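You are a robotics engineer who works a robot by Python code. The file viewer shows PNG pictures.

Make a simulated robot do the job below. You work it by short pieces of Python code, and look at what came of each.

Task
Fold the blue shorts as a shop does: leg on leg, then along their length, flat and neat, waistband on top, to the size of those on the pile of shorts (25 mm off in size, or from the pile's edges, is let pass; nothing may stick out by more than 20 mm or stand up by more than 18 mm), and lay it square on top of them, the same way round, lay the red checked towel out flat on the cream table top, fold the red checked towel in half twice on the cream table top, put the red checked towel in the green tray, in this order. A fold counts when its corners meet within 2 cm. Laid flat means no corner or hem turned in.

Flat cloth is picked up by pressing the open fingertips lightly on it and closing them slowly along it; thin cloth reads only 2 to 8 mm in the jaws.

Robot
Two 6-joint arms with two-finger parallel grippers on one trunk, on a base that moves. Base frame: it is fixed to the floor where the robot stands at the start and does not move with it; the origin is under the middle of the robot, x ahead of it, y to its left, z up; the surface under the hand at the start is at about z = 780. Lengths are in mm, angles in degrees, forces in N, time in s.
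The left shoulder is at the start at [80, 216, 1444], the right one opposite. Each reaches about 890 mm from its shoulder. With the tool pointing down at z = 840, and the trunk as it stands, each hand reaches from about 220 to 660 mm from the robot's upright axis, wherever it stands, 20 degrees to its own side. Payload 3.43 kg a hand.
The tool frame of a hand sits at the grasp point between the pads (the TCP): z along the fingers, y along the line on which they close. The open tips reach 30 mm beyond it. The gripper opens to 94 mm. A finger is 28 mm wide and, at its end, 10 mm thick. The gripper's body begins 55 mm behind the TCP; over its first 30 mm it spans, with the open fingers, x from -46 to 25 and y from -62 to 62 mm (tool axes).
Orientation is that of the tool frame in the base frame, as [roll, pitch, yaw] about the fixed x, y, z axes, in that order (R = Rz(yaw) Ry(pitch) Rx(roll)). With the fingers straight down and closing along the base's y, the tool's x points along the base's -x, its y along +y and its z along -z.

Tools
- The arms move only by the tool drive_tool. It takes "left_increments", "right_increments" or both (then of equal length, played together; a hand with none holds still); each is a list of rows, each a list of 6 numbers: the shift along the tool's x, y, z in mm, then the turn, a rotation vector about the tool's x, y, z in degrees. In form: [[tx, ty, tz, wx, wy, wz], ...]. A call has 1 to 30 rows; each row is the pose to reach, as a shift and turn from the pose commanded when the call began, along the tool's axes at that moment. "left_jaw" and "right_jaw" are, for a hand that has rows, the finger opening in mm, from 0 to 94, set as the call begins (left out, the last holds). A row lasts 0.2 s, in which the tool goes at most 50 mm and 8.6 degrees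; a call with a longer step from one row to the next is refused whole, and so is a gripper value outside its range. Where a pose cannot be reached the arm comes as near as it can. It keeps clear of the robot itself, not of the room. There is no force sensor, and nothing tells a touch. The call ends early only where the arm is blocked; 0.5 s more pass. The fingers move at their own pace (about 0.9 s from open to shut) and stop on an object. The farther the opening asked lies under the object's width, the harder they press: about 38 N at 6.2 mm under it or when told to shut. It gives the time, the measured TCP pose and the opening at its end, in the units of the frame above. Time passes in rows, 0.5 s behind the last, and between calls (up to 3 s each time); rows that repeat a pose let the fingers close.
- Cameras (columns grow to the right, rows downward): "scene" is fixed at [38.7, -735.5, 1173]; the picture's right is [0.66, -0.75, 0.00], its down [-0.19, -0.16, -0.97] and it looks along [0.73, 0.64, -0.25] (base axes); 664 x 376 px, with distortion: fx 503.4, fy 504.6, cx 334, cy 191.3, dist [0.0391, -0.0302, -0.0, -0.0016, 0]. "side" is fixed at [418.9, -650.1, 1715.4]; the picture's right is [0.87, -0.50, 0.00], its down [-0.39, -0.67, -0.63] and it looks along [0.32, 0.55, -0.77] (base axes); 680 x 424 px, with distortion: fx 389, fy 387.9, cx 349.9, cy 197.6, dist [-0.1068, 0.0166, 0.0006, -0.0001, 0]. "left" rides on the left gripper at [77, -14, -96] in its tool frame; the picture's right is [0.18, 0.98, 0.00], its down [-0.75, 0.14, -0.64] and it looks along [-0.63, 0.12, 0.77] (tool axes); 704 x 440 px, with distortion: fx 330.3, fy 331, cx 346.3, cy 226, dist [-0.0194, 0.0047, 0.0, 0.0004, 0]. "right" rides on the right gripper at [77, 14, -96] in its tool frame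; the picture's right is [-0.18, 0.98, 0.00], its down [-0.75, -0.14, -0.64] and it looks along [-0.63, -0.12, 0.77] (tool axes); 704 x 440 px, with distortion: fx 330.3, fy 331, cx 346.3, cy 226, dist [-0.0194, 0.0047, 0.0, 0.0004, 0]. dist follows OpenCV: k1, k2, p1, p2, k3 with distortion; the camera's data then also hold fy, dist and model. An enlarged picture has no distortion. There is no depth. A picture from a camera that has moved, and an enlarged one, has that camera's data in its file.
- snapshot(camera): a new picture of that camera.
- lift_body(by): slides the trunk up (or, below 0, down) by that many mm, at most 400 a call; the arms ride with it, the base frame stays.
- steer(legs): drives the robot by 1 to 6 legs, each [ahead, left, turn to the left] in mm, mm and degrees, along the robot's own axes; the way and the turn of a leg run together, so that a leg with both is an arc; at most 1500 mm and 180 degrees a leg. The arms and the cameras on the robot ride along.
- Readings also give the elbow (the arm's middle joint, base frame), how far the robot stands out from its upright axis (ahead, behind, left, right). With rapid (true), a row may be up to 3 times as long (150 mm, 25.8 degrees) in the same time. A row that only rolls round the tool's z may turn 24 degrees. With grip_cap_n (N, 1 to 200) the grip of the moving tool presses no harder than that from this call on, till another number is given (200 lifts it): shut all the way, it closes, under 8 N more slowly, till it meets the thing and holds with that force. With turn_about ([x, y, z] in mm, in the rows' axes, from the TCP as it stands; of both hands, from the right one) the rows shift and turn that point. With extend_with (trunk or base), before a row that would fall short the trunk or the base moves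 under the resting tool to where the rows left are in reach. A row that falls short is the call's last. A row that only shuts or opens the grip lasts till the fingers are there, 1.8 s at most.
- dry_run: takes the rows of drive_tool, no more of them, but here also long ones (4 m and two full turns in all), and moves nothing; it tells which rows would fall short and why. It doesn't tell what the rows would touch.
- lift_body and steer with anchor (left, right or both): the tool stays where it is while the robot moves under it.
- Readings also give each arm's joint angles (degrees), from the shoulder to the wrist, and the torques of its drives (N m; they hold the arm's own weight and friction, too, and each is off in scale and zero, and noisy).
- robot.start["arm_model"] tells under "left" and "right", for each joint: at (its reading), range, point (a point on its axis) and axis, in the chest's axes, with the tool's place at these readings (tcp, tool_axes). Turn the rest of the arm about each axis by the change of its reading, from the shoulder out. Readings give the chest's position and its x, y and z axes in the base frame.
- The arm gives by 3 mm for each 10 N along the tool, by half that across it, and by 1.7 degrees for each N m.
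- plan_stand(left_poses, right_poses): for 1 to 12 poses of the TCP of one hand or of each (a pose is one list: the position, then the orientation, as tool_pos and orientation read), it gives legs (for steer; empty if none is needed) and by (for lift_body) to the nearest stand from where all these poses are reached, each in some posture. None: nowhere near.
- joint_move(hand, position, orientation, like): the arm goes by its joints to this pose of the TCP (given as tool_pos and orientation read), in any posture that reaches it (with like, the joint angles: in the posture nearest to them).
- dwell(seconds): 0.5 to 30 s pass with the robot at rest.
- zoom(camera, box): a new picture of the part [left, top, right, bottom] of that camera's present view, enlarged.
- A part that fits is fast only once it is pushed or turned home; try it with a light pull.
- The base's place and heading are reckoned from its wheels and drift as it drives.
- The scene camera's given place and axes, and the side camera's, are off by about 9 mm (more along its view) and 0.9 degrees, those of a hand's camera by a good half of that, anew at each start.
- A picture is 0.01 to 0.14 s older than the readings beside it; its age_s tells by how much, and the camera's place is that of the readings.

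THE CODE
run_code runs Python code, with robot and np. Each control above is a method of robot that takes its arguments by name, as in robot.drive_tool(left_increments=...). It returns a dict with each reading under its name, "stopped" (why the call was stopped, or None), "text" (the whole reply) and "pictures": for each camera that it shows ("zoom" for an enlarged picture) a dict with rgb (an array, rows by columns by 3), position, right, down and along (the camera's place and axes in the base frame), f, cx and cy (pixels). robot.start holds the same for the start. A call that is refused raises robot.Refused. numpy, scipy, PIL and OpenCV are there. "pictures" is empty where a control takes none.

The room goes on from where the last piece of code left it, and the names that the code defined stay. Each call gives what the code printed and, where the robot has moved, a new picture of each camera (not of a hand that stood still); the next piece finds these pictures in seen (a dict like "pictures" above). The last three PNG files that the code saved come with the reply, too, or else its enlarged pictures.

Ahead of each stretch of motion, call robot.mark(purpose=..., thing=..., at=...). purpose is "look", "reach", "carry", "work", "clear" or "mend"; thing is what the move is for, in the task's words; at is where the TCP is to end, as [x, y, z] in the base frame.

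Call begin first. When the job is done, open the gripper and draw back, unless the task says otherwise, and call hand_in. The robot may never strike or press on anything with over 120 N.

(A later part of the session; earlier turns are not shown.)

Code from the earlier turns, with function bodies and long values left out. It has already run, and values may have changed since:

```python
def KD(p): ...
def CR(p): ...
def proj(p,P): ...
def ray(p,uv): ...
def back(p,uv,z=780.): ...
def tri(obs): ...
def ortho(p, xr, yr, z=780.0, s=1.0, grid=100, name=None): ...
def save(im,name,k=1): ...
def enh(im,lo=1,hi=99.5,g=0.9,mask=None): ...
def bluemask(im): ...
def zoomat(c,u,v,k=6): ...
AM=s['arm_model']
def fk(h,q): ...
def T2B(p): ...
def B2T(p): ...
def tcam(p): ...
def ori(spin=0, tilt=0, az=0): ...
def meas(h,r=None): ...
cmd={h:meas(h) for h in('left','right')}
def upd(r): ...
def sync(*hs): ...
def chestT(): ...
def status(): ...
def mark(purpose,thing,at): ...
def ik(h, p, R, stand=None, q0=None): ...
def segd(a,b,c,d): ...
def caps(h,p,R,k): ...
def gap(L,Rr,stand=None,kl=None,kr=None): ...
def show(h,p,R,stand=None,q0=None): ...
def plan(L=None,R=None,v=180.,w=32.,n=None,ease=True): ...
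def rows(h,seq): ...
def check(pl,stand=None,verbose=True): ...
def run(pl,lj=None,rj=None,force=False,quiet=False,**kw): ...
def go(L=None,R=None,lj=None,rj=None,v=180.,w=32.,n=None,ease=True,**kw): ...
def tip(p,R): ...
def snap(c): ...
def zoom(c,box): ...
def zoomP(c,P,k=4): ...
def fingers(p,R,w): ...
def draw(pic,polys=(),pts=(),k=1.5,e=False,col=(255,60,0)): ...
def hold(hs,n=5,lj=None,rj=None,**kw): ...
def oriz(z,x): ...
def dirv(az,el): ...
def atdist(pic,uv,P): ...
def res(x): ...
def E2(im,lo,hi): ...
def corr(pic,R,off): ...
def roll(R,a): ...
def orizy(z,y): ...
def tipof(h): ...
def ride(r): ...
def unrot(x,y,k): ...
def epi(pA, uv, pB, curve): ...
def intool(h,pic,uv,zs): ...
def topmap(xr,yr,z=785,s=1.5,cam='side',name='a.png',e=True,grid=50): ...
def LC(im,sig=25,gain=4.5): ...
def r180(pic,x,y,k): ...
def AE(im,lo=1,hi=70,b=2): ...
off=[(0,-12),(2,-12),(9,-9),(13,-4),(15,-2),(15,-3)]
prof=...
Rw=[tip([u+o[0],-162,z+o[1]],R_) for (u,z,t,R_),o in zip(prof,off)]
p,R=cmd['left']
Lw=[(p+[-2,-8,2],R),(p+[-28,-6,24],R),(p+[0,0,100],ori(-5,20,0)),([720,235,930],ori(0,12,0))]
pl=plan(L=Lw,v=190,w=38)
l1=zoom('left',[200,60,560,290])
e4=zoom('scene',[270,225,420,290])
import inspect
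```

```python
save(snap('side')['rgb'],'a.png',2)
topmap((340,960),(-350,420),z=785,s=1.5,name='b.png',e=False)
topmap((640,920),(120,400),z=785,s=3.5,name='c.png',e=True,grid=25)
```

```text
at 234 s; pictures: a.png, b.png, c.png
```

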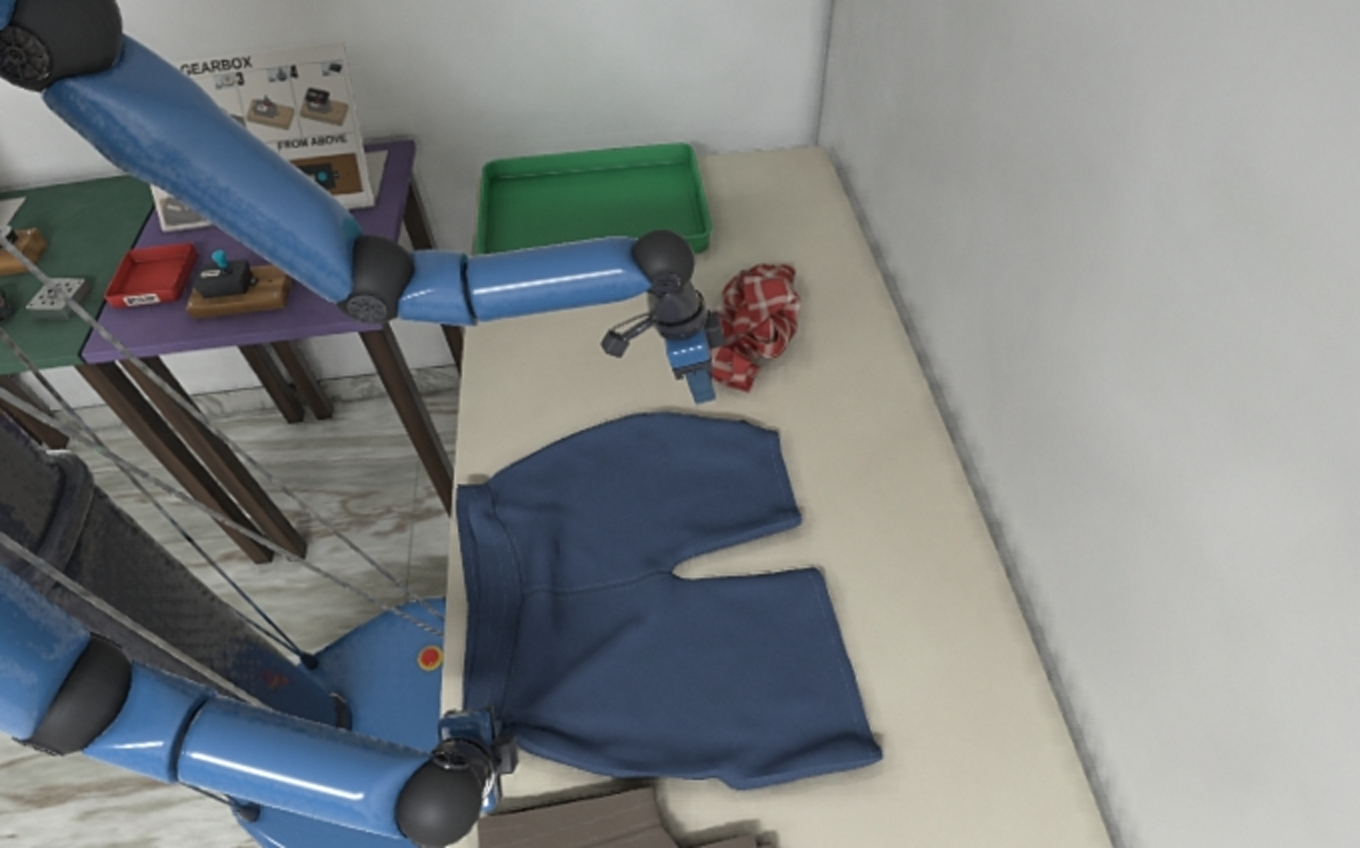

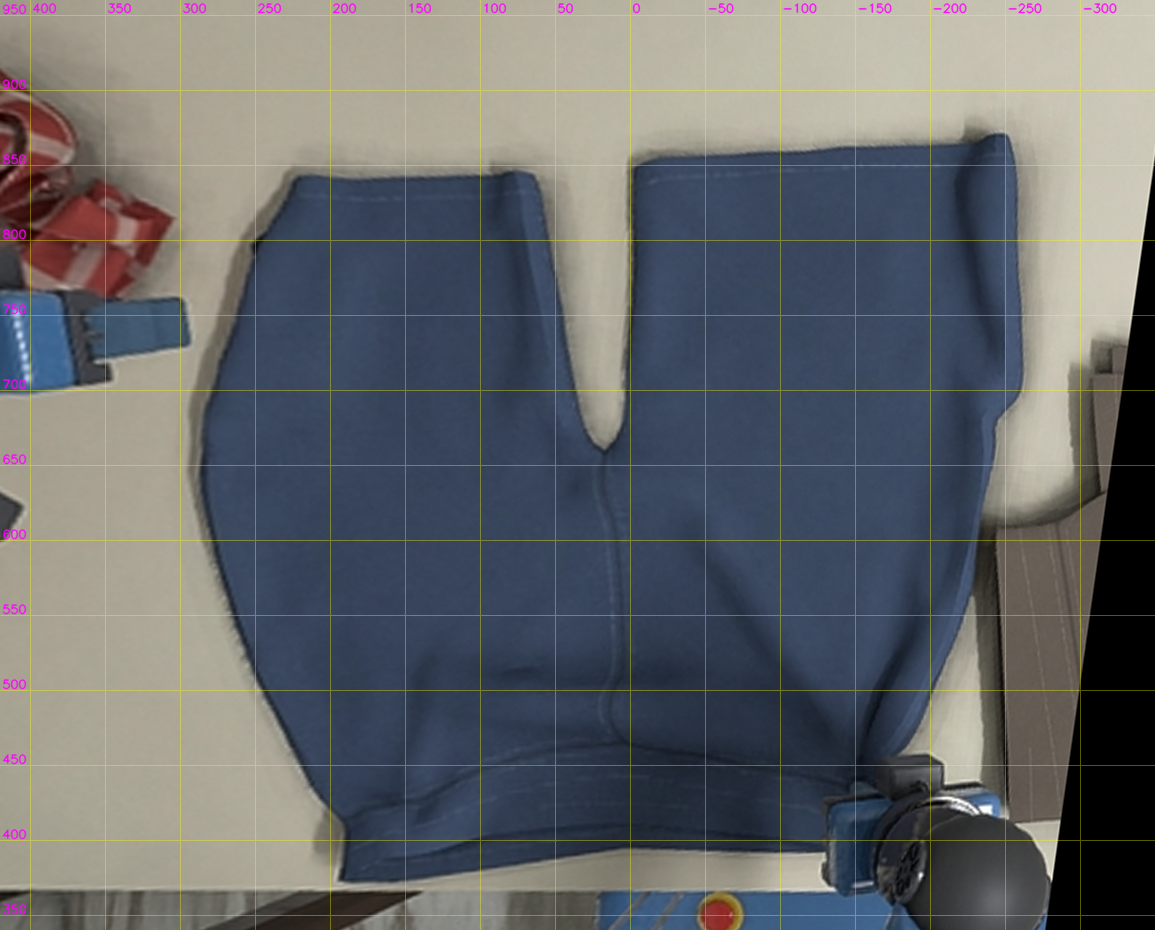

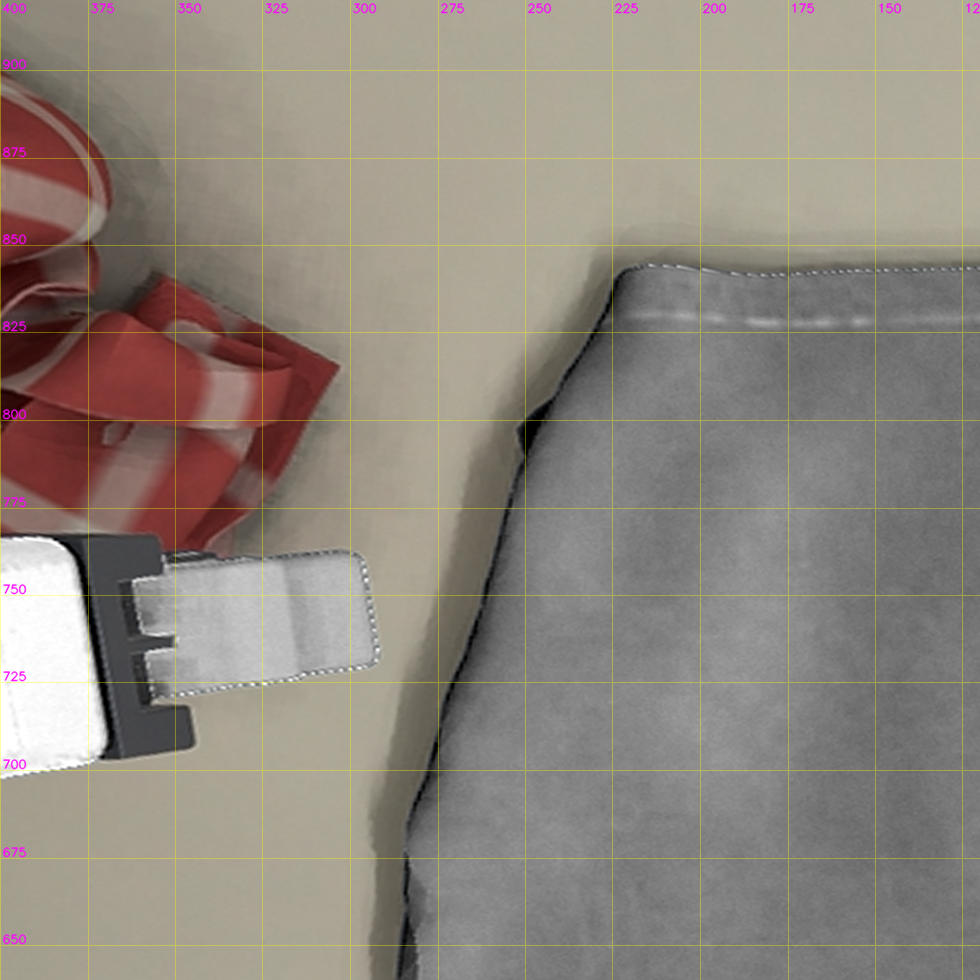

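```python
z1=zoomP('scene',[780,150,790],4); save(E2(z1['rgb']) if False else z1['rgb'],'a.png',2)
p=snap('left'); save(p['rgb'],'b.png',2)
z2=zoomP('left',[800,220,790],3); save(z2['rgb'],'c.png',2)
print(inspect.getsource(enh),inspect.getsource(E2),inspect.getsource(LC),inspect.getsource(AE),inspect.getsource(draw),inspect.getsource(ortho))
```

```text
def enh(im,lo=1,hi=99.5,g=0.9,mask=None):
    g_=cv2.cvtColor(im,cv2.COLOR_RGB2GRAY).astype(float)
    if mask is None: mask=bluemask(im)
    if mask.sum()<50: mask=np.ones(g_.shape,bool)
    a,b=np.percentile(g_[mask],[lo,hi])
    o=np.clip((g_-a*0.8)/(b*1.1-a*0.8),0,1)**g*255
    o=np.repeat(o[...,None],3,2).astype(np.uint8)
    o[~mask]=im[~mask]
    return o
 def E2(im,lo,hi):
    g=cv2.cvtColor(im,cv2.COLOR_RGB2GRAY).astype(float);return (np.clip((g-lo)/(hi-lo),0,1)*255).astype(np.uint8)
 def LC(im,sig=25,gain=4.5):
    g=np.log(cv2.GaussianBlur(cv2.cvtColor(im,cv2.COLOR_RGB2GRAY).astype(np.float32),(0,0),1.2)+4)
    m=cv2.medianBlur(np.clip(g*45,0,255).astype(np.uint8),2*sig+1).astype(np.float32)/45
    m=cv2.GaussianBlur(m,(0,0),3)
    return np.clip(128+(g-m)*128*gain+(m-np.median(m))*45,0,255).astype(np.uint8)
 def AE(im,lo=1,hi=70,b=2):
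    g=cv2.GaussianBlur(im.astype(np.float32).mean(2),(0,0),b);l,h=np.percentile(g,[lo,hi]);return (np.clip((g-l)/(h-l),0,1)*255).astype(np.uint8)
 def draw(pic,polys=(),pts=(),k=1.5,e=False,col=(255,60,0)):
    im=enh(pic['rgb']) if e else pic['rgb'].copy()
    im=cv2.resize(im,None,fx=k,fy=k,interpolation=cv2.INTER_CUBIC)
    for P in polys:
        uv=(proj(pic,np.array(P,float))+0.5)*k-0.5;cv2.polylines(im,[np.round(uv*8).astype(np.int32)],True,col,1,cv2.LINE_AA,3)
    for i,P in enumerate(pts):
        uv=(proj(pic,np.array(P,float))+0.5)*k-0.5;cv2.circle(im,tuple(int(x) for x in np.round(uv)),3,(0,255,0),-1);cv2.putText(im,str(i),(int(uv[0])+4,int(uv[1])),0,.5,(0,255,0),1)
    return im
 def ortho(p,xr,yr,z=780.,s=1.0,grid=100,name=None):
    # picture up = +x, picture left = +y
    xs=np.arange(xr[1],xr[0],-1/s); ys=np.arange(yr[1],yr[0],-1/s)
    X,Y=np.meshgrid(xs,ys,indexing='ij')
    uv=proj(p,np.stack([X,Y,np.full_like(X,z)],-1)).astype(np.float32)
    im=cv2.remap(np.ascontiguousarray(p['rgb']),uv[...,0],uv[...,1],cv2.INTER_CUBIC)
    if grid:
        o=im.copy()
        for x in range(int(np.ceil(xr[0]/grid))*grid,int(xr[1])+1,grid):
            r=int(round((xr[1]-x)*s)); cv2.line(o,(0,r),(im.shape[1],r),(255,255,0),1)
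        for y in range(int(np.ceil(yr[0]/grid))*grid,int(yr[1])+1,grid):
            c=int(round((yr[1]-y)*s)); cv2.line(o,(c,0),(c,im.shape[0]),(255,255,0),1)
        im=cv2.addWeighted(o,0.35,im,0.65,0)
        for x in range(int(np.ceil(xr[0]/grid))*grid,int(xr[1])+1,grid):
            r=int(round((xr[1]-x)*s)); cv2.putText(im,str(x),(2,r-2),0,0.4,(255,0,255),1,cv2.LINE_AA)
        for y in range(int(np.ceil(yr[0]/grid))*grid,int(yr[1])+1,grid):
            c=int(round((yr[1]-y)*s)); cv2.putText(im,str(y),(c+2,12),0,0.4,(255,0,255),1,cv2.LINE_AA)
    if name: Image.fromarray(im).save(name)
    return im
at 234 s; pictures: a.png, b.png, c.png
```

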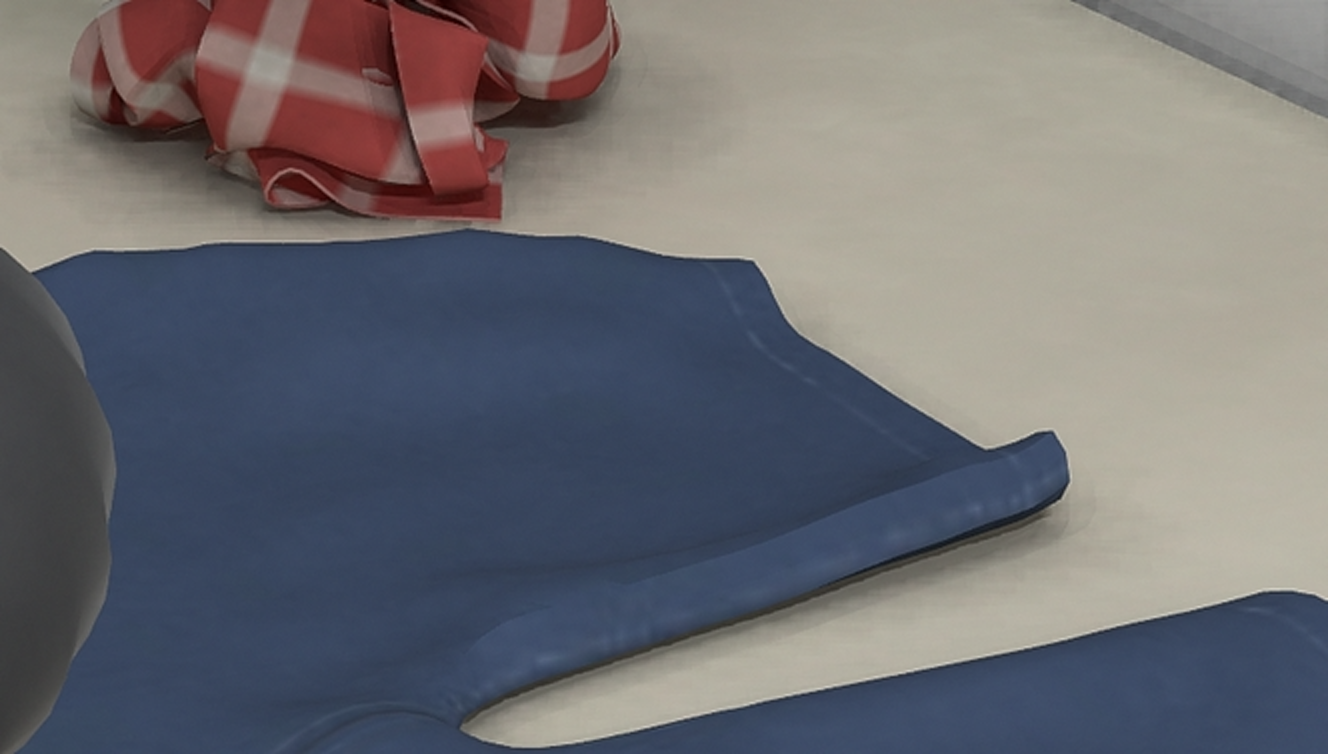

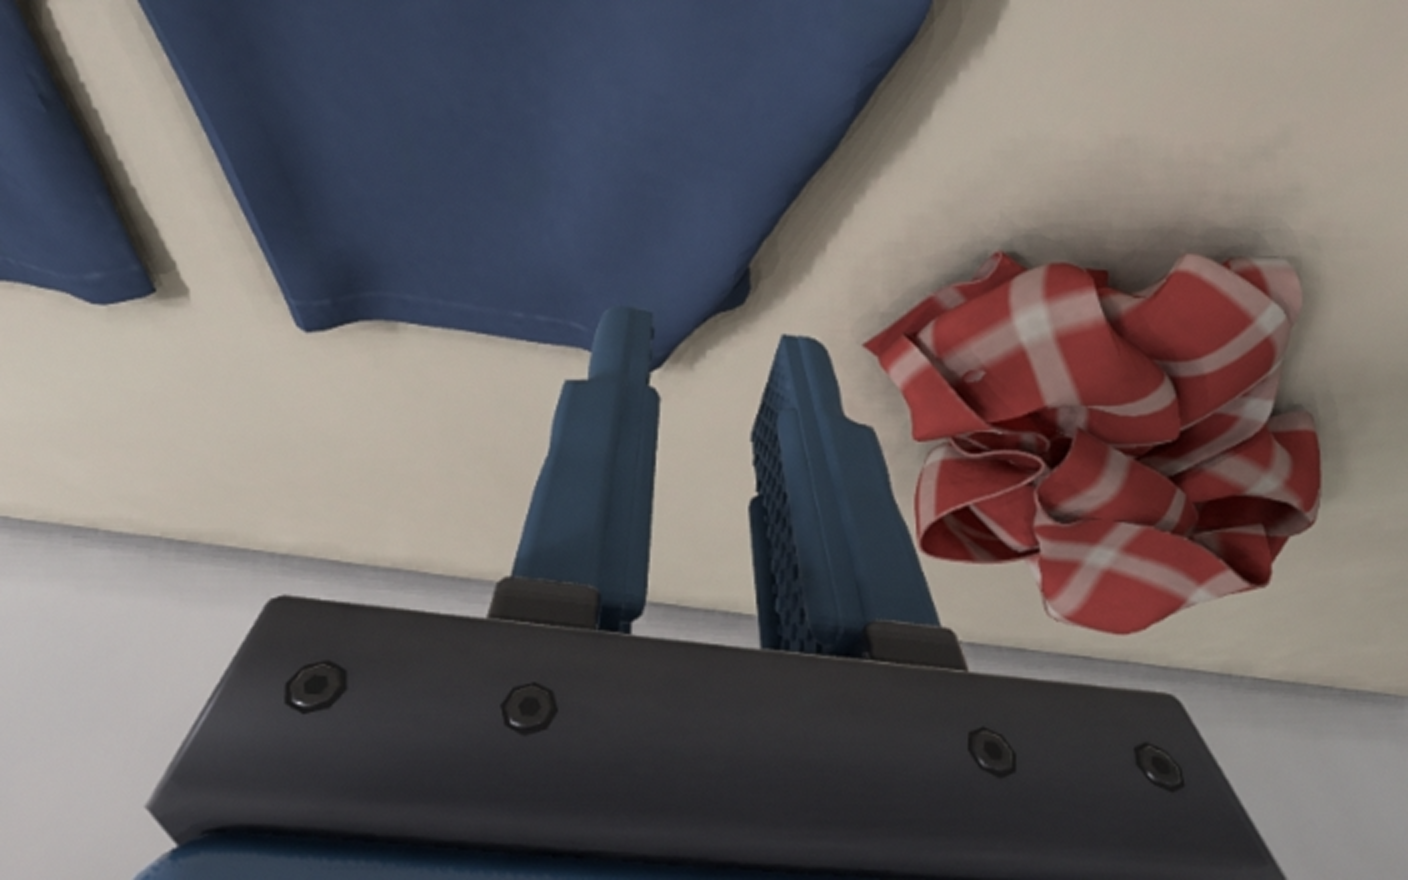

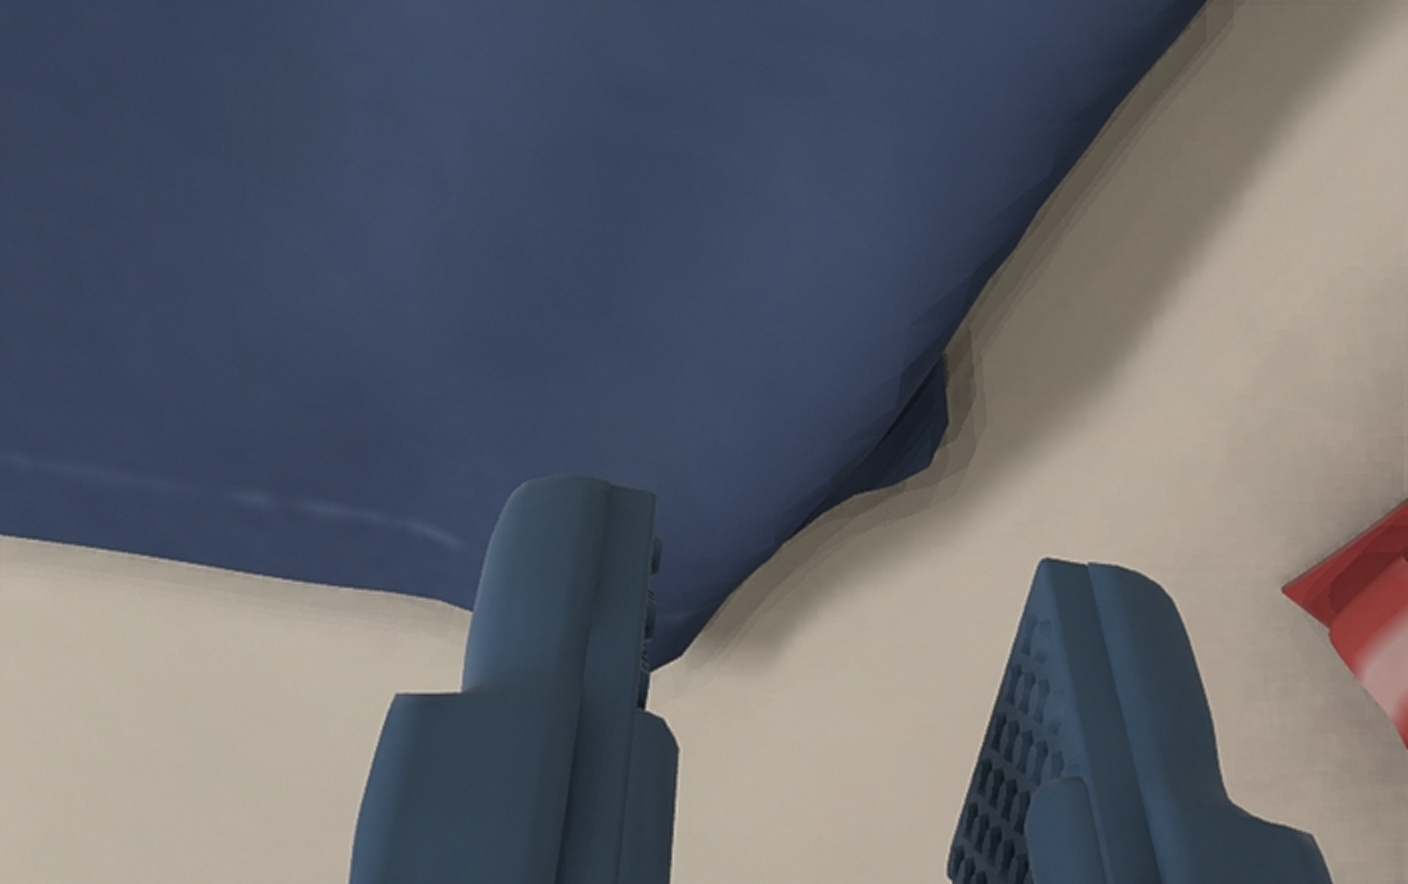

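```python
zs=zoomP('side',[800,240,790],6); zl=z2
save(draw(zs,k=2),'a.png')
# bit corner in left zoom (pixels of 2x picture)
print('bit corner z785',back(zl,(932/2,463/2),785),back(zl,(947/2,420/2),785),back(zl,(943/2,355/2),785),back(zl,(820/2,515/2),785))
print('fold edge z800',back(zl,(943/2,350/2),800),back(zl,(800/2,528/2),800),back(zl,(682/2,655/2),800))
for st in [(100,10,1340,0),(100,10,1360,0),(140,10,1360,0)]:
    print(st)
    show('right',*cmd['right'],stand=st)
    for p in([797,250,782],[850,325,800],[830,300,880]):
        for R in(ori(20,20,-70),ori(20,0,0),ori(20,20,-20)):
            show('left',*tip(p,R),stand=st)
```

```text
bit corner z785 [799.8 252.3 785. ] [792.1 252.6 785. ] [781.7 249.5 785. ] [812.6 238.4 785. ]
fold edge z800 [770.6 246.7 800. ] [803.  234.2 800. ] [830.7 221.5 800. ]
(100, 10, 1340, 0)
right [ 418. -177.  818.] q [  17.  -17.    0.  116.   30. -106.  -11.] margin 9(j6) D 426 elbow z 983 OK
left [793. 260. 810.] q [ 10.  50.   0.  23.  21. -71.   4.] margin 21(j4) D 687 elbow z 1134 NO
left [797. 250. 812.] q [  2.  51.   0.  23.  -0. -75.  18.] margin 21(j4) D 697 elbow z 1143 NO
left [787. 254. 810.] q [  5.  33.   0.  54.   9. -69.  13.] margin 46(j6) D 640 elbow z 1057 OK
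left [846. 335. 828.] q [ 15.  53.   0.  23.  21. -76.  -0.] margin 21(j4) D 739 elbow z 1154 NO
left [850. 325. 830.] q [  8.  55.   0.  23.  -0. -78.  12.] margin 21(j4) D 743 elbow z 1162 NO
left [840. 329. 828.] q [ 12.  51.   0.  23.  12. -58.   3.] margin 21(j4) D 687 elbow z 1143 NO
left [826. 310. 908.] q [ 14.  59.   0.  23.  20. -80.   3.] margin 21(j4) D 684 elbow z 1183 NO
left [830. 300. 910.] q [  7.  60.   0.  23.  -0. -83.  13.] margin 21(j4) D 692 elbow z 1191 NO
left [820. 304. 908.] q [ 10.  41.   0.  58.  10. -81.  10.] margin 34(j6) D 631 elbow z 1089 OK
(100, 10, 1360, 0)
right [ 418. -177.  818.] q [  17.  -17.    0.  112.   29. -103.  -12.] margin 12(j6) D 442 elbow z 1003 OK
left [793. 260. 810.] q [ 10.  48.   0.  23.  21. -69.   3.] margin 21(j4) D 697 elbow z 1146 NO
left [797. 250. 812.] q [  2.  50.   0.  23.  -0. -73.  18.] margin 21(j4) D 707 elbow z 1156 NO
left [787. 254. 810.] q [  5.  34.   0.  48.   9. -65.  12.] margin 46(j4) D 651 elbow z 1081 OK
left [846. 335. 828.] q [ 15.  52.   0.  23.  21. -75.  -1.] margin 21(j4) D 748 elbow z 1167 NO
left [850. 325. 830.] q [  8.  53.   0.  23.  -0. -77.  12.] margin 21(j4) D 752 elbow z 1174 NO
left [840. 329. 828.] q [ 12.  50.   0.  23.  13. -57.   3.] margin 21(j4) D 697 elbow z 1155 NO
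left [826. 310. 908.] q [ 14.  57.   0.  23.  20. -79.   3.] margin 21(j4) D 691 elbow z 1194 NO
left [830. 300. 910.] q [  7.  59.   0.  23.  -0. -82.  13.] margin 21(j4) D 699 elbow z 1203 NO
left [820. 304. 908.] q [ 10.  41.   0.  54.  10. -78.   9.] margin 37(j6) D 639 elbow z 1109 OK
(140, 10, 1360, 0)
right [ 418. -177.  818.] q [  20.  -23.    0.  117.   29. -103.  -16.] margin 12(j6) D 422 elbow z 1012 OK
left [793. 260. 810.] q [ 10.  38.   0.  41.  20. -76.   5.] margin 39(j6) D 663 elbow z 1099 OK
left [797. 250. 812.] q [  2.  43.   0.  34.  -0. -77.  18.] margin 32(j4) D 672 elbow z 1123 OK
left [787. 254. 810.] q [  6.  25.   0.  63.   9. -71.  12.] margin 44(j6) D 618 elbow z 1048 OK
left [846. 335. 828.] q [ 16.  51.   0.  23.  21. -74.  -2.] margin 21(j4) D 714 elbow z 1159 NO
left [850. 325. 830.] q [  9.  52.   0.  23.  -0. -75.  11.] margin 21(j4) D 716 elbow z 1167 NO
left [840. 329. 828.] q [ 13.  40.   0.  41.  12. -65.   4.] margin 39(j4) D 663 elbow z 1106 OK
left [826. 310. 908.] q [ 14.  45.   0.  46.  20. -89.   6.] margin 26(j6) D 655 elbow z 1132 OK
left [830. 300. 910.] q [  7.  49.   0.  42.  -0. -90.  13.] margin 25(j6) D 662 elbow z 1149 OK
left [820. 304. 908.] q [ 11.  32.   0.  69.  10. -84.  10.] margin 31(j6) D 603 elbow z 1074 OK
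at 234 s; pictures: a.png
```

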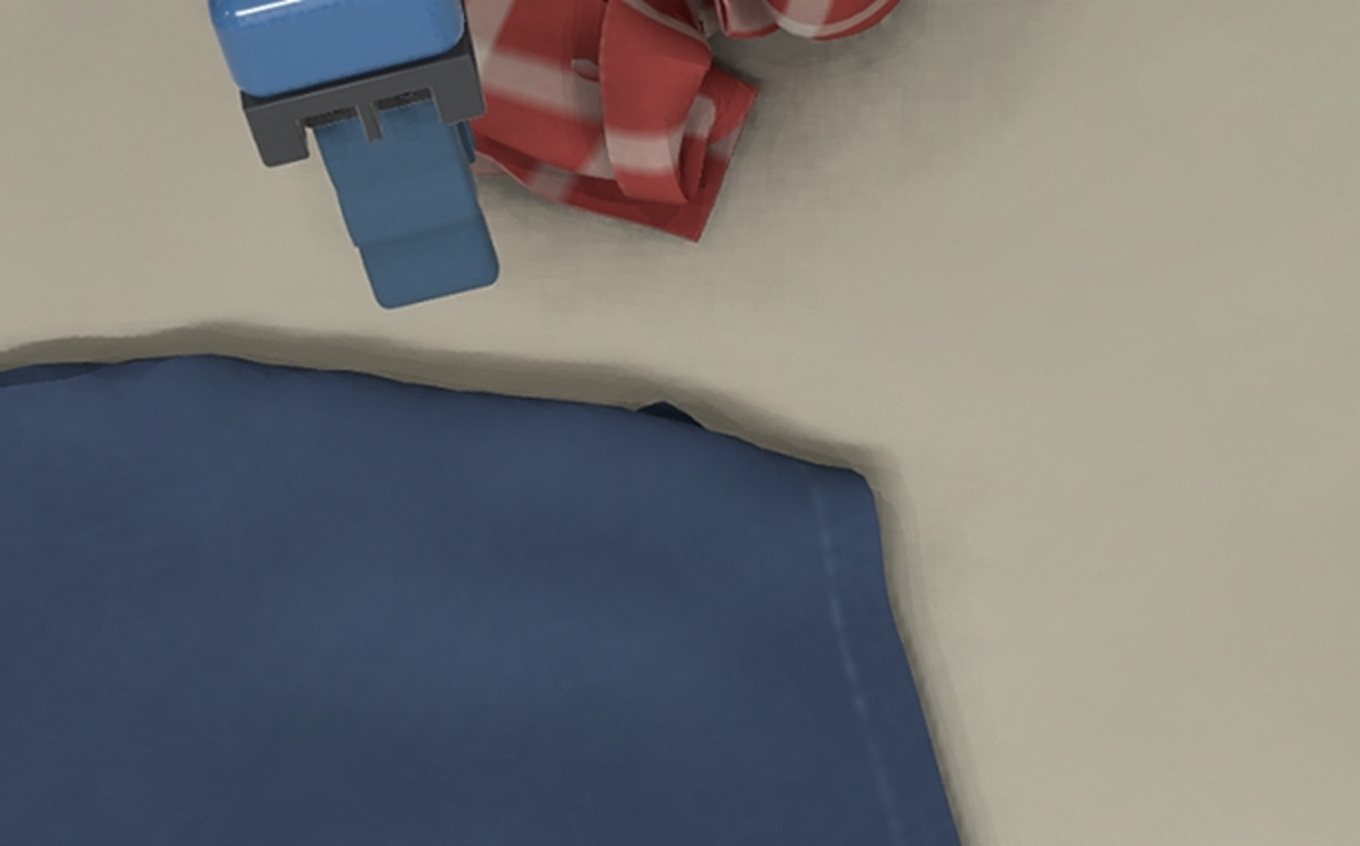

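```python
print(AM['left']['range']);print(AM['right']['range'])
Rb=ori(-22,28,-112)
print(np.round(Rb,2))
for st in [(150,-30,1350,-25),(170,-10,1350,-25),(170,-30,1370,-25),(180,0,1370,-25)]:
    print(st)
    show('right',*cmd['right'],stand=st)
    show('left',*cmd['left'],stand=st)
    for p,R in(([797,248,782],Rb),([850,325,795],ori(0,28,-70)),([830,300,880],ori(0,28,-70)),([850,-240,782],ori(0,15,0)),([850,-240,782],ori(0,0,0))):
        show('left',*tip(p,R),stand=st);print('    gap %.0f'%gap(tip(p,R),cmd['right'],st))
```

```text
[[-107.0, 107.0], [-66.0, 124.0], [0.0, 0.0], [2.0, 147.0], [-164.0, 164.0], [-115.0, 115.0], [-172.0, 172.0]]
[[-107.0, 107.0], [-66.0, 124.0], [0.0, 0.0], [2.0, 147.0], [-164.0, 164.0], [-115.0, 115.0], [-172.0, 172.0]]
[[-0.9  0.3 -0.2]
 [ 0.4  0.8 -0.4]
 [ 0.  -0.5 -0.9]]
(150, -30, 1350, -25)
right [ 418. -177.  818.] q [-21. -11.   0. 109.  30. -99.   1.] margin 16(j6) D 457 elbow z 987 OK
left [719. 224. 933.] q [  40.    8.    0.  114.    4. -111.  -13.] margin 4(j6) D 434 elbow z 997 OK
left [802. 261. 808.] q [ 48.  42.   0.  33.  20. -95. -46.] margin 20(j6) D 673 elbow z 1107 OK
    gap 301
left [845. 338. 821.] q [ 56.  45.   0.  29.  28. -81. -37.] margin 27(j4) D 677 elbow z 1122 OK
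    gap 301
left [825. 313. 906.] q [  55.   34.    0.   66.   28. -103.  -24.] margin 12(j6) D 610 elbow z 1069 OK
    gap 301
left [ 842. -240.  811.] q [-13.  50.   0.  23. -10. -61.  42.] margin 21(j4) D 694 elbow z 1143 NO
    gap 182
left [ 850. -240.  812.] q [-10.  52.   0.  23.  -0. -75.  35.] margin 21(j4) D 733 elbow z 1156 NO
    gap 205
(170, -10, 1350, -25)
right [ 418. -177.  818.] q [ -16.  -14.    0.  111.   30. -101.   -4.] margin 14(j6) D 446 elbow z 989 OK
left [719. 224. 933.] q [  37.    5.    0.  118.    3. -112.  -11.] margin 3(j6) D 414 elbow z 992 OK
left [802. 261. 808.] q [  46.   34.    0.   48.   20. -101.  -43.] margin 14(j6) D 652 elbow z 1070 OK
    gap 301
left [845. 338. 821.] q [ 55.  36.   0.  47.  28. -88. -32.] margin 27(j6) D 653 elbow z 1078 OK
    gap 301
left [825. 313. 906.] q [  54.   29.    0.   75.   29. -106.  -21.] margin 9(j6) D 586 elbow z 1050 OK
    gap 301
left [ 842. -240.  811.] q [-16.  49.   0.  23. -11. -62.  45.] margin 21(j4) D 691 elbow z 1143 NO
    gap 192
left [ 850. -240.  812.] q [-12.  52.   0.  23.  -0. -75.  37.] margin 21(j4) D 729 elbow z 1156 NO
    gap 217
(170, -30, 1370, -25)
right [ 418. -177.  818.] q [-21. -14.   0. 108.  30. -96.  -2.] margin 19(j6) D 461 elbow z 1010 OK
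left [719. 224. 933.] q [  40.    4.    0.  115.    4. -108.  -14.] margin 7(j6) D 429 elbow z 1011 OK
left [802. 261. 808.] q [ 48.  38.   0.  36.  19. -95. -47.] margin 20(j6) D 669 elbow z 1109 OK
    gap 301
left [845. 338. 821.] q [ 57.  41.   0.  33.  28. -82. -38.] margin 31(j4) D 673 elbow z 1123 OK
    gap 301
left [825. 313. 906.] q [  56.   30.    0.   69.   28. -103.  -25.] margin 12(j6) D 604 elbow z 1075 OK
    gap 301
left [ 842. -240.  811.] q [-14.  47.   0.  23. -11. -60.  44.] margin 21(j4) D 690 elbow z 1153 NO
    gap 190
left [ 850. -240.  812.] q [-11.  50.   0.  23.  -0. -73.  36.] margin 21(j4) D 728 elbow z 1166 NO
    gap 215
(180, 0, 1370, -25)
right [ 418. -177.  818.] q [-14. -15.   0. 109.  30. -99.  -8.] margin 16(j6) D 457 elbow z 1010 OK
left [719. 224. 933.] q [  36.    1.    0.  118.    3. -108.  -10.] margin 7(j6) D 415 elbow z 1009 OK
left [802. 261. 808.] q [ 46.  32.   0.  48.  20. -99. -43.] margin 16(j6) D 652 elbow z 1083 OK
    gap 301
left [845. 338. 821.] q [ 55.  34.   0.  47.  28. -86. -33.] margin 29(j6) D 653 elbow z 1089 OK
    gap 301
left [825. 313. 906.] q [  53.   26.    0.   76.   29. -104.  -22.] margin 11(j6) D 583 elbow z 1060 OK
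    gap 301
left [ 842. -240.  811.] q [-17.  48.   0.  23. -11. -61.  47.] margin 21(j4) D 701 elbow z 1155 NO
    gap 199
left [ 850. -240.  812.] q [-13.  50.   0.  23.  -0. -74.  38.] margin 21(j4) D 737 elbow z 1168 NO
    gap 229
at 234 s; pictures: none, as the robot has not moved
```

```python
mark('reach','blue shorts: tucked hem corner',[802,261,812])
upd(robot.steer(legs=[[85,-12,-25]],anchor='both'));status()
upd(robot.lift_body(by=-115,anchor='both'));status()
```

```text
left [714.9 227.1 933. ] err [-3.7  2.8  0.1] ang 0.6 w 26.1 q [39.2, -1.7, 0.0, 102.6, 3.8, -90.0, -14.0]
right [ 415.9 -172.7  818.5] err [-2.1  4.3  0.5] ang 0.5 w 3.1 q [-18.5, -12.1, 0.0, 87.8, 30.0, -81.2, -12.6]
chest [ 177.2  -17.9 1473. ] hdg -24.7 t 238.6 stopped None
left [715.2 227.1 933.1] err [-3.4  2.7  0.2] ang 0.6 w 26.1 q [39.2, 3.0, 0.0, 118.8, 4.0, -110.8, -12.6]
right [ 416.5 -173.8  818.7] err [-1.5  3.2  0.7] ang 0.5 w 3.1 q [-18.5, -15.5, 0.0, 111.9, 30.1, -99.1, -2.2]
chest [ 177.5  -17.4 1358.2] hdg -24.7 t 241.0 stopped None
at 241 s; pictures: scene, left, side
```

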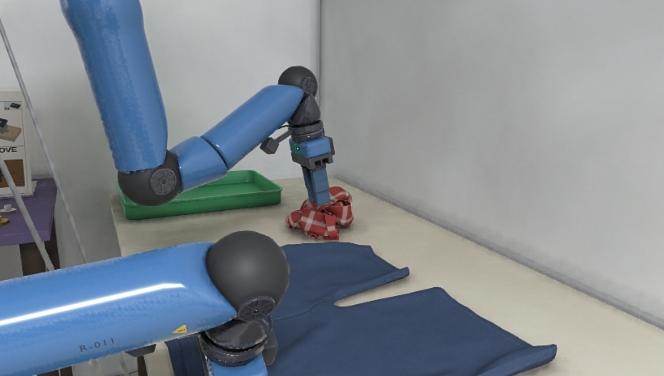

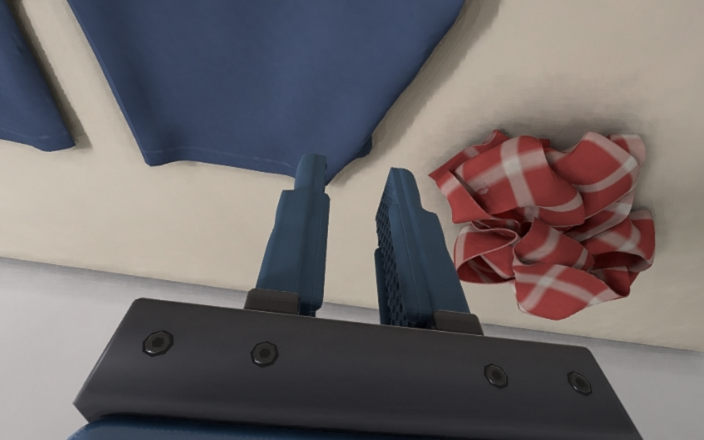

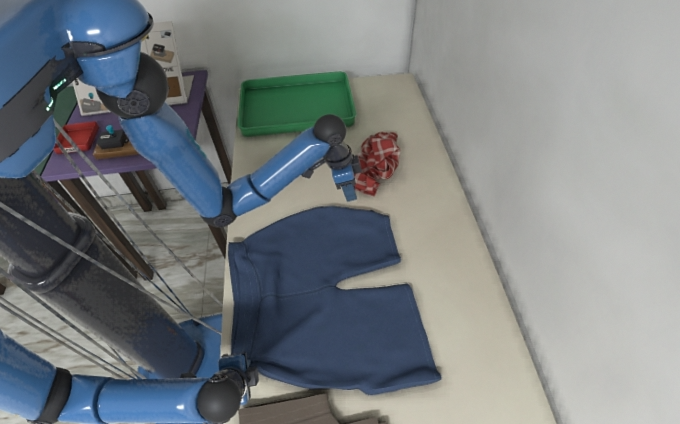

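```python
sync()
Rb=ori(-22,25,-112);nb=np.array([0.37,0.93,0])
pb=np.array([794,250,0.])+nb*22+[0,0,812]
go(L=[tip(pb,Rb)],lj=30,v=150)
p=snap('left');save(p['rgb'],'a.png',2)
zl=zoomP('left',[796,245,790],3.5);save(zl['rgb'],'b.png',2)
zs=zoomP('side',[800,250,790],6);save(zs['rgb'],'c.png',2)
```

```text
left rows 7 margin 4 (j6 row 1) Dmax 639 elbow zmin 1000 dq 13 q end [  48.   33.    0.   55.   18. -105.  -43.]
arm gap 252 row 0
left [809.2 281.4 837.1] err [ 2.3 -0.8 -2.1] ang 0.2 w 30.0 q [48.3, 33.3, 0.0, 53.9, 17.9, -105.0, -43.7]
right [ 416.7 -173.9  818.5] err [ 0.1 -0.1 -0.2] ang 0.0 w 3.1 q [-18.5, -15.4, 0.0, 111.8, 30.1, -99.1, -2.3]
chest [ 177.3  -17.4 1358.2] hdg -24.7 t 243.5 stopped None
at 244 s; pictures: scene, left, side, a.png, b.png, c.png
```

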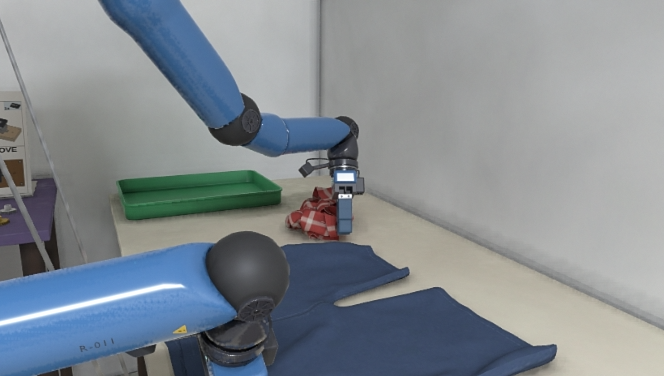

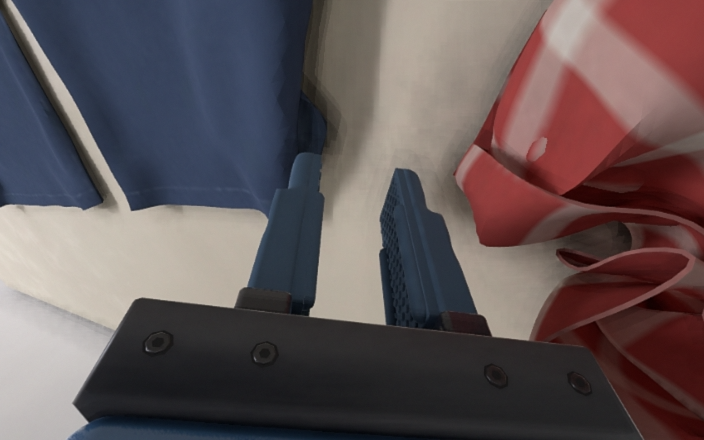

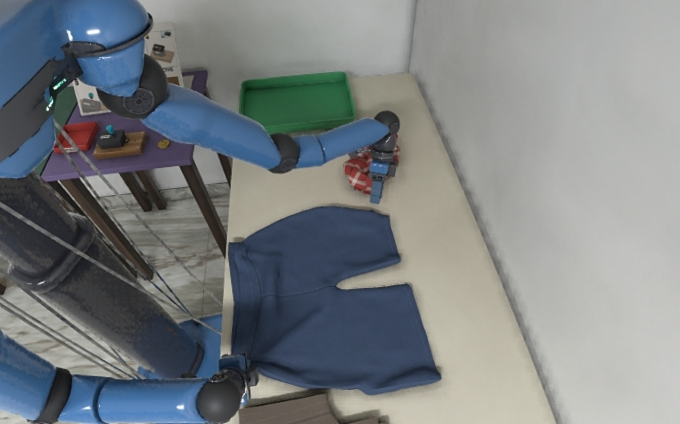

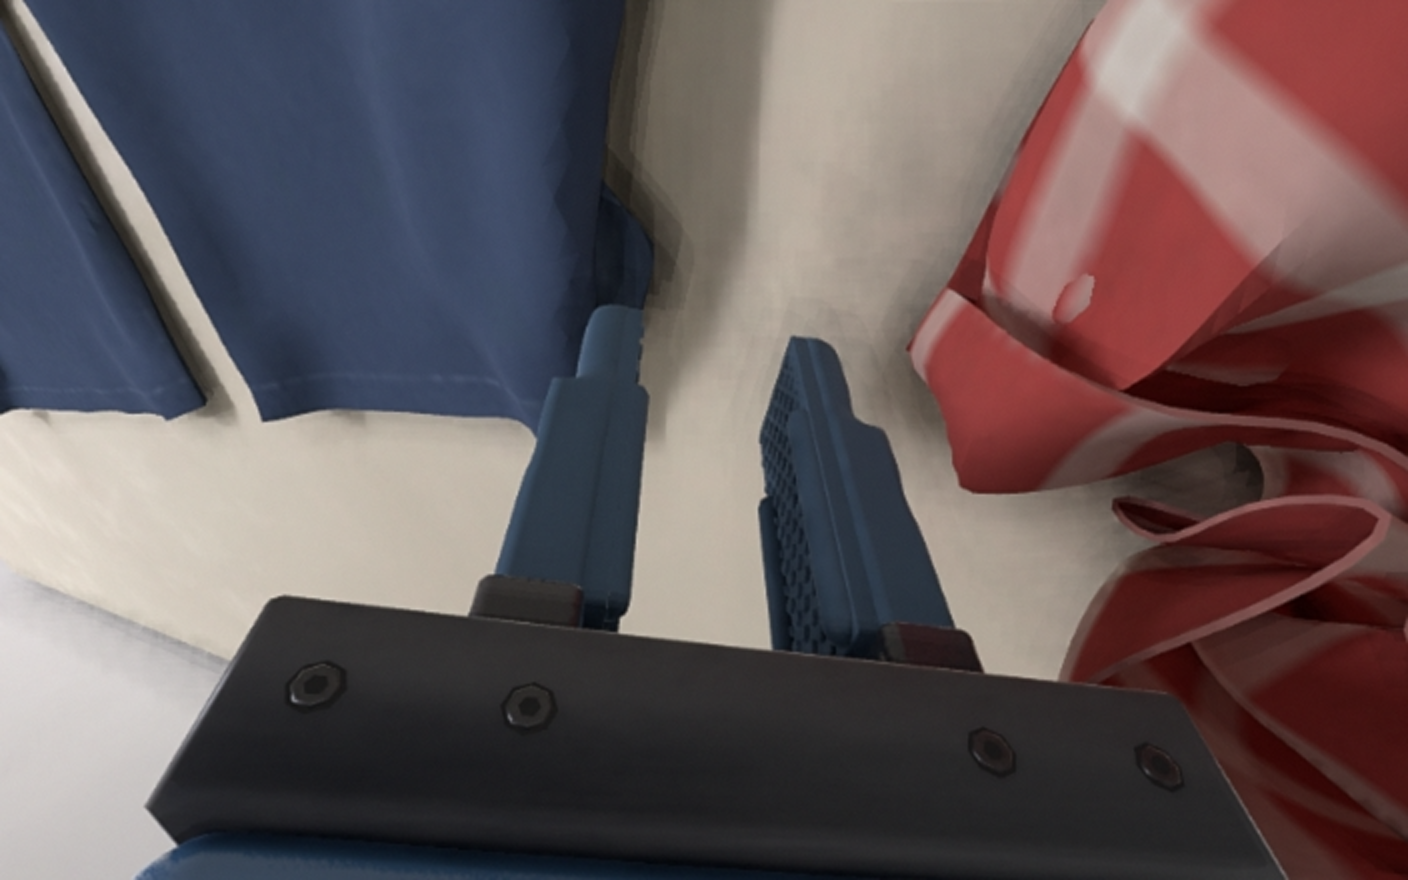

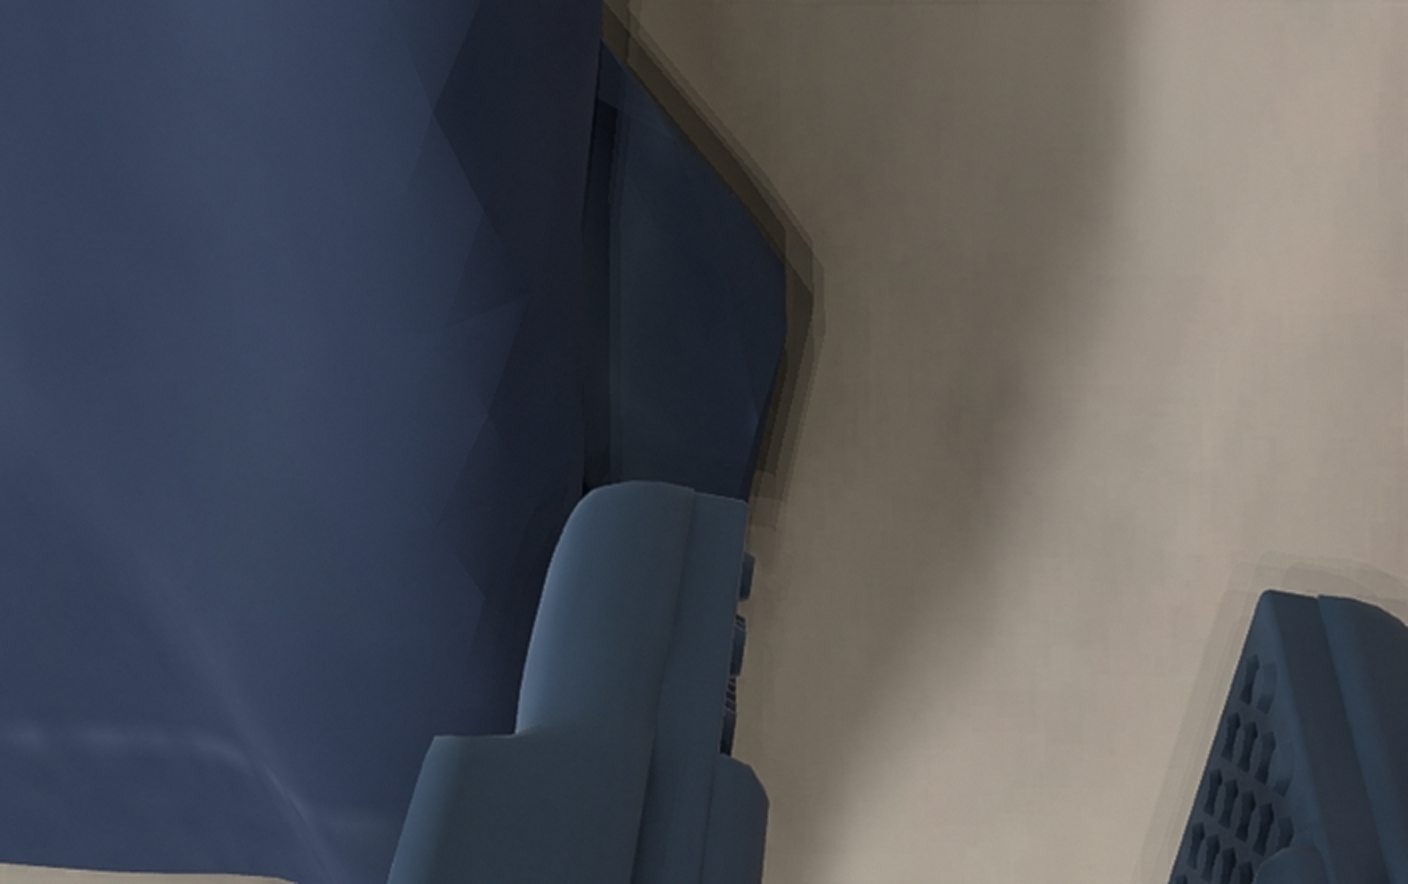

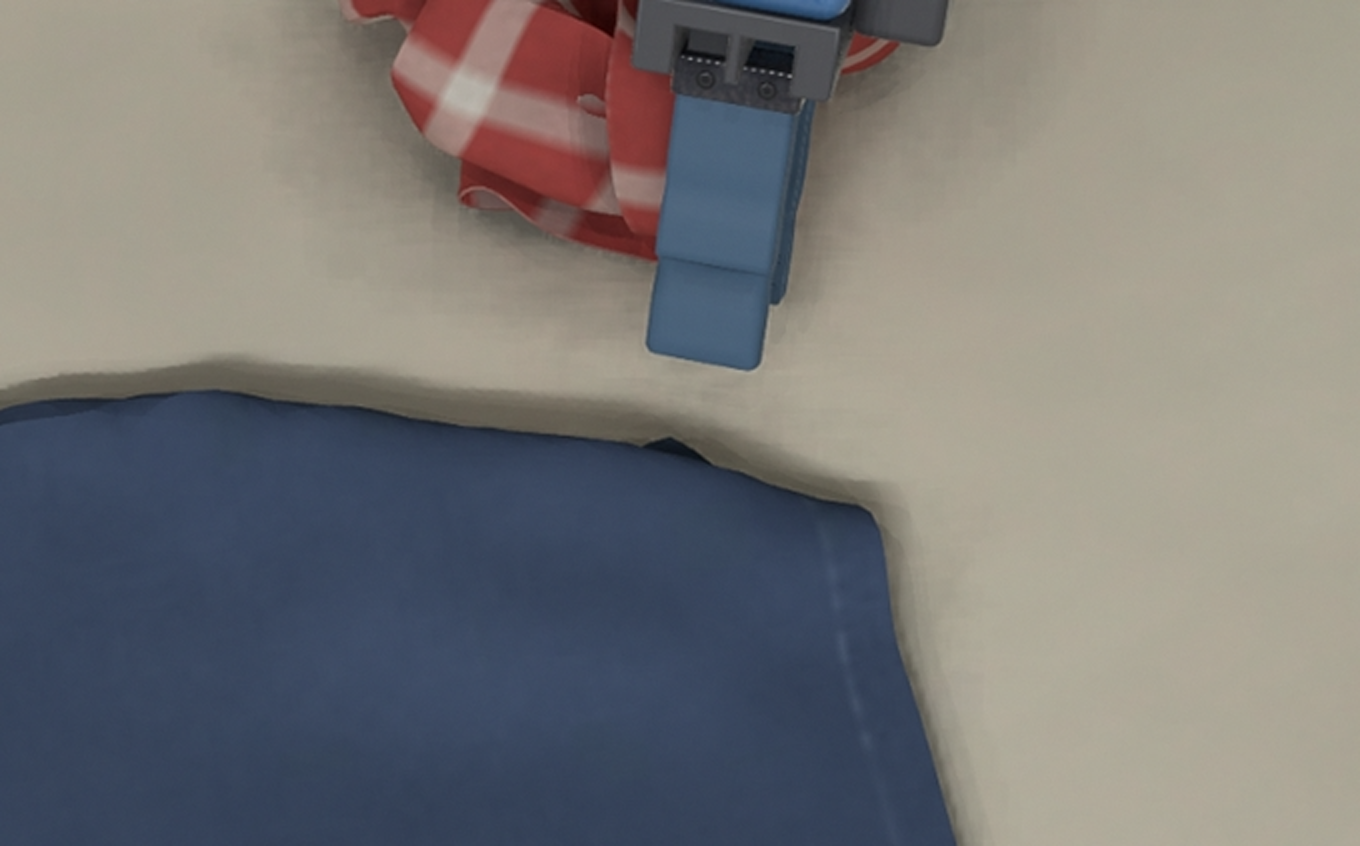

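```python
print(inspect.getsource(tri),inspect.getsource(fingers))
print('apex',tri([(zl,(786/2,290/2)),(zs,(672/2,437/2))]))
print('apex',tri([(zl,(786/2,265/2)),(z2,(947/2,420/2))]))
for z in(780,785,790): print(z,back(zl,(786/2,290/2),z),back(zl,(603/2,40/2),z),back(zl,(612/2,330/2),z))
zc=zoomP('scene',[800,250,795],6)
F=fingers(*meas('left'),30)
save(draw(zs,F,k=2),'a.png');save(draw(zc,F,k=2),'b.png');save(draw(zl,F,k=2),'c.png')
```

```text
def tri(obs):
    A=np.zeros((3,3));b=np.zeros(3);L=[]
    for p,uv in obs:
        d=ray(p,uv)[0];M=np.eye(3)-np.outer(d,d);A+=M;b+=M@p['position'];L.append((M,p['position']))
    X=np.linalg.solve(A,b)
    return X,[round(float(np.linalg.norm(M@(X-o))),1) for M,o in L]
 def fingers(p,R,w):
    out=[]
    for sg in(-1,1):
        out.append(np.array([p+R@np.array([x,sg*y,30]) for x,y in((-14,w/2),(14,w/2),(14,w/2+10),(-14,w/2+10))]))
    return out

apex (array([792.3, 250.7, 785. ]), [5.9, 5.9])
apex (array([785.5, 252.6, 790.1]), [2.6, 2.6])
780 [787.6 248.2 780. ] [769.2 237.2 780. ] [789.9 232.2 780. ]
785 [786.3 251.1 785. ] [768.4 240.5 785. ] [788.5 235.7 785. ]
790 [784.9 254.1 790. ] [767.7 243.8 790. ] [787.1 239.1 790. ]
at 244 s; pictures: a.png, b.png, c.png
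```

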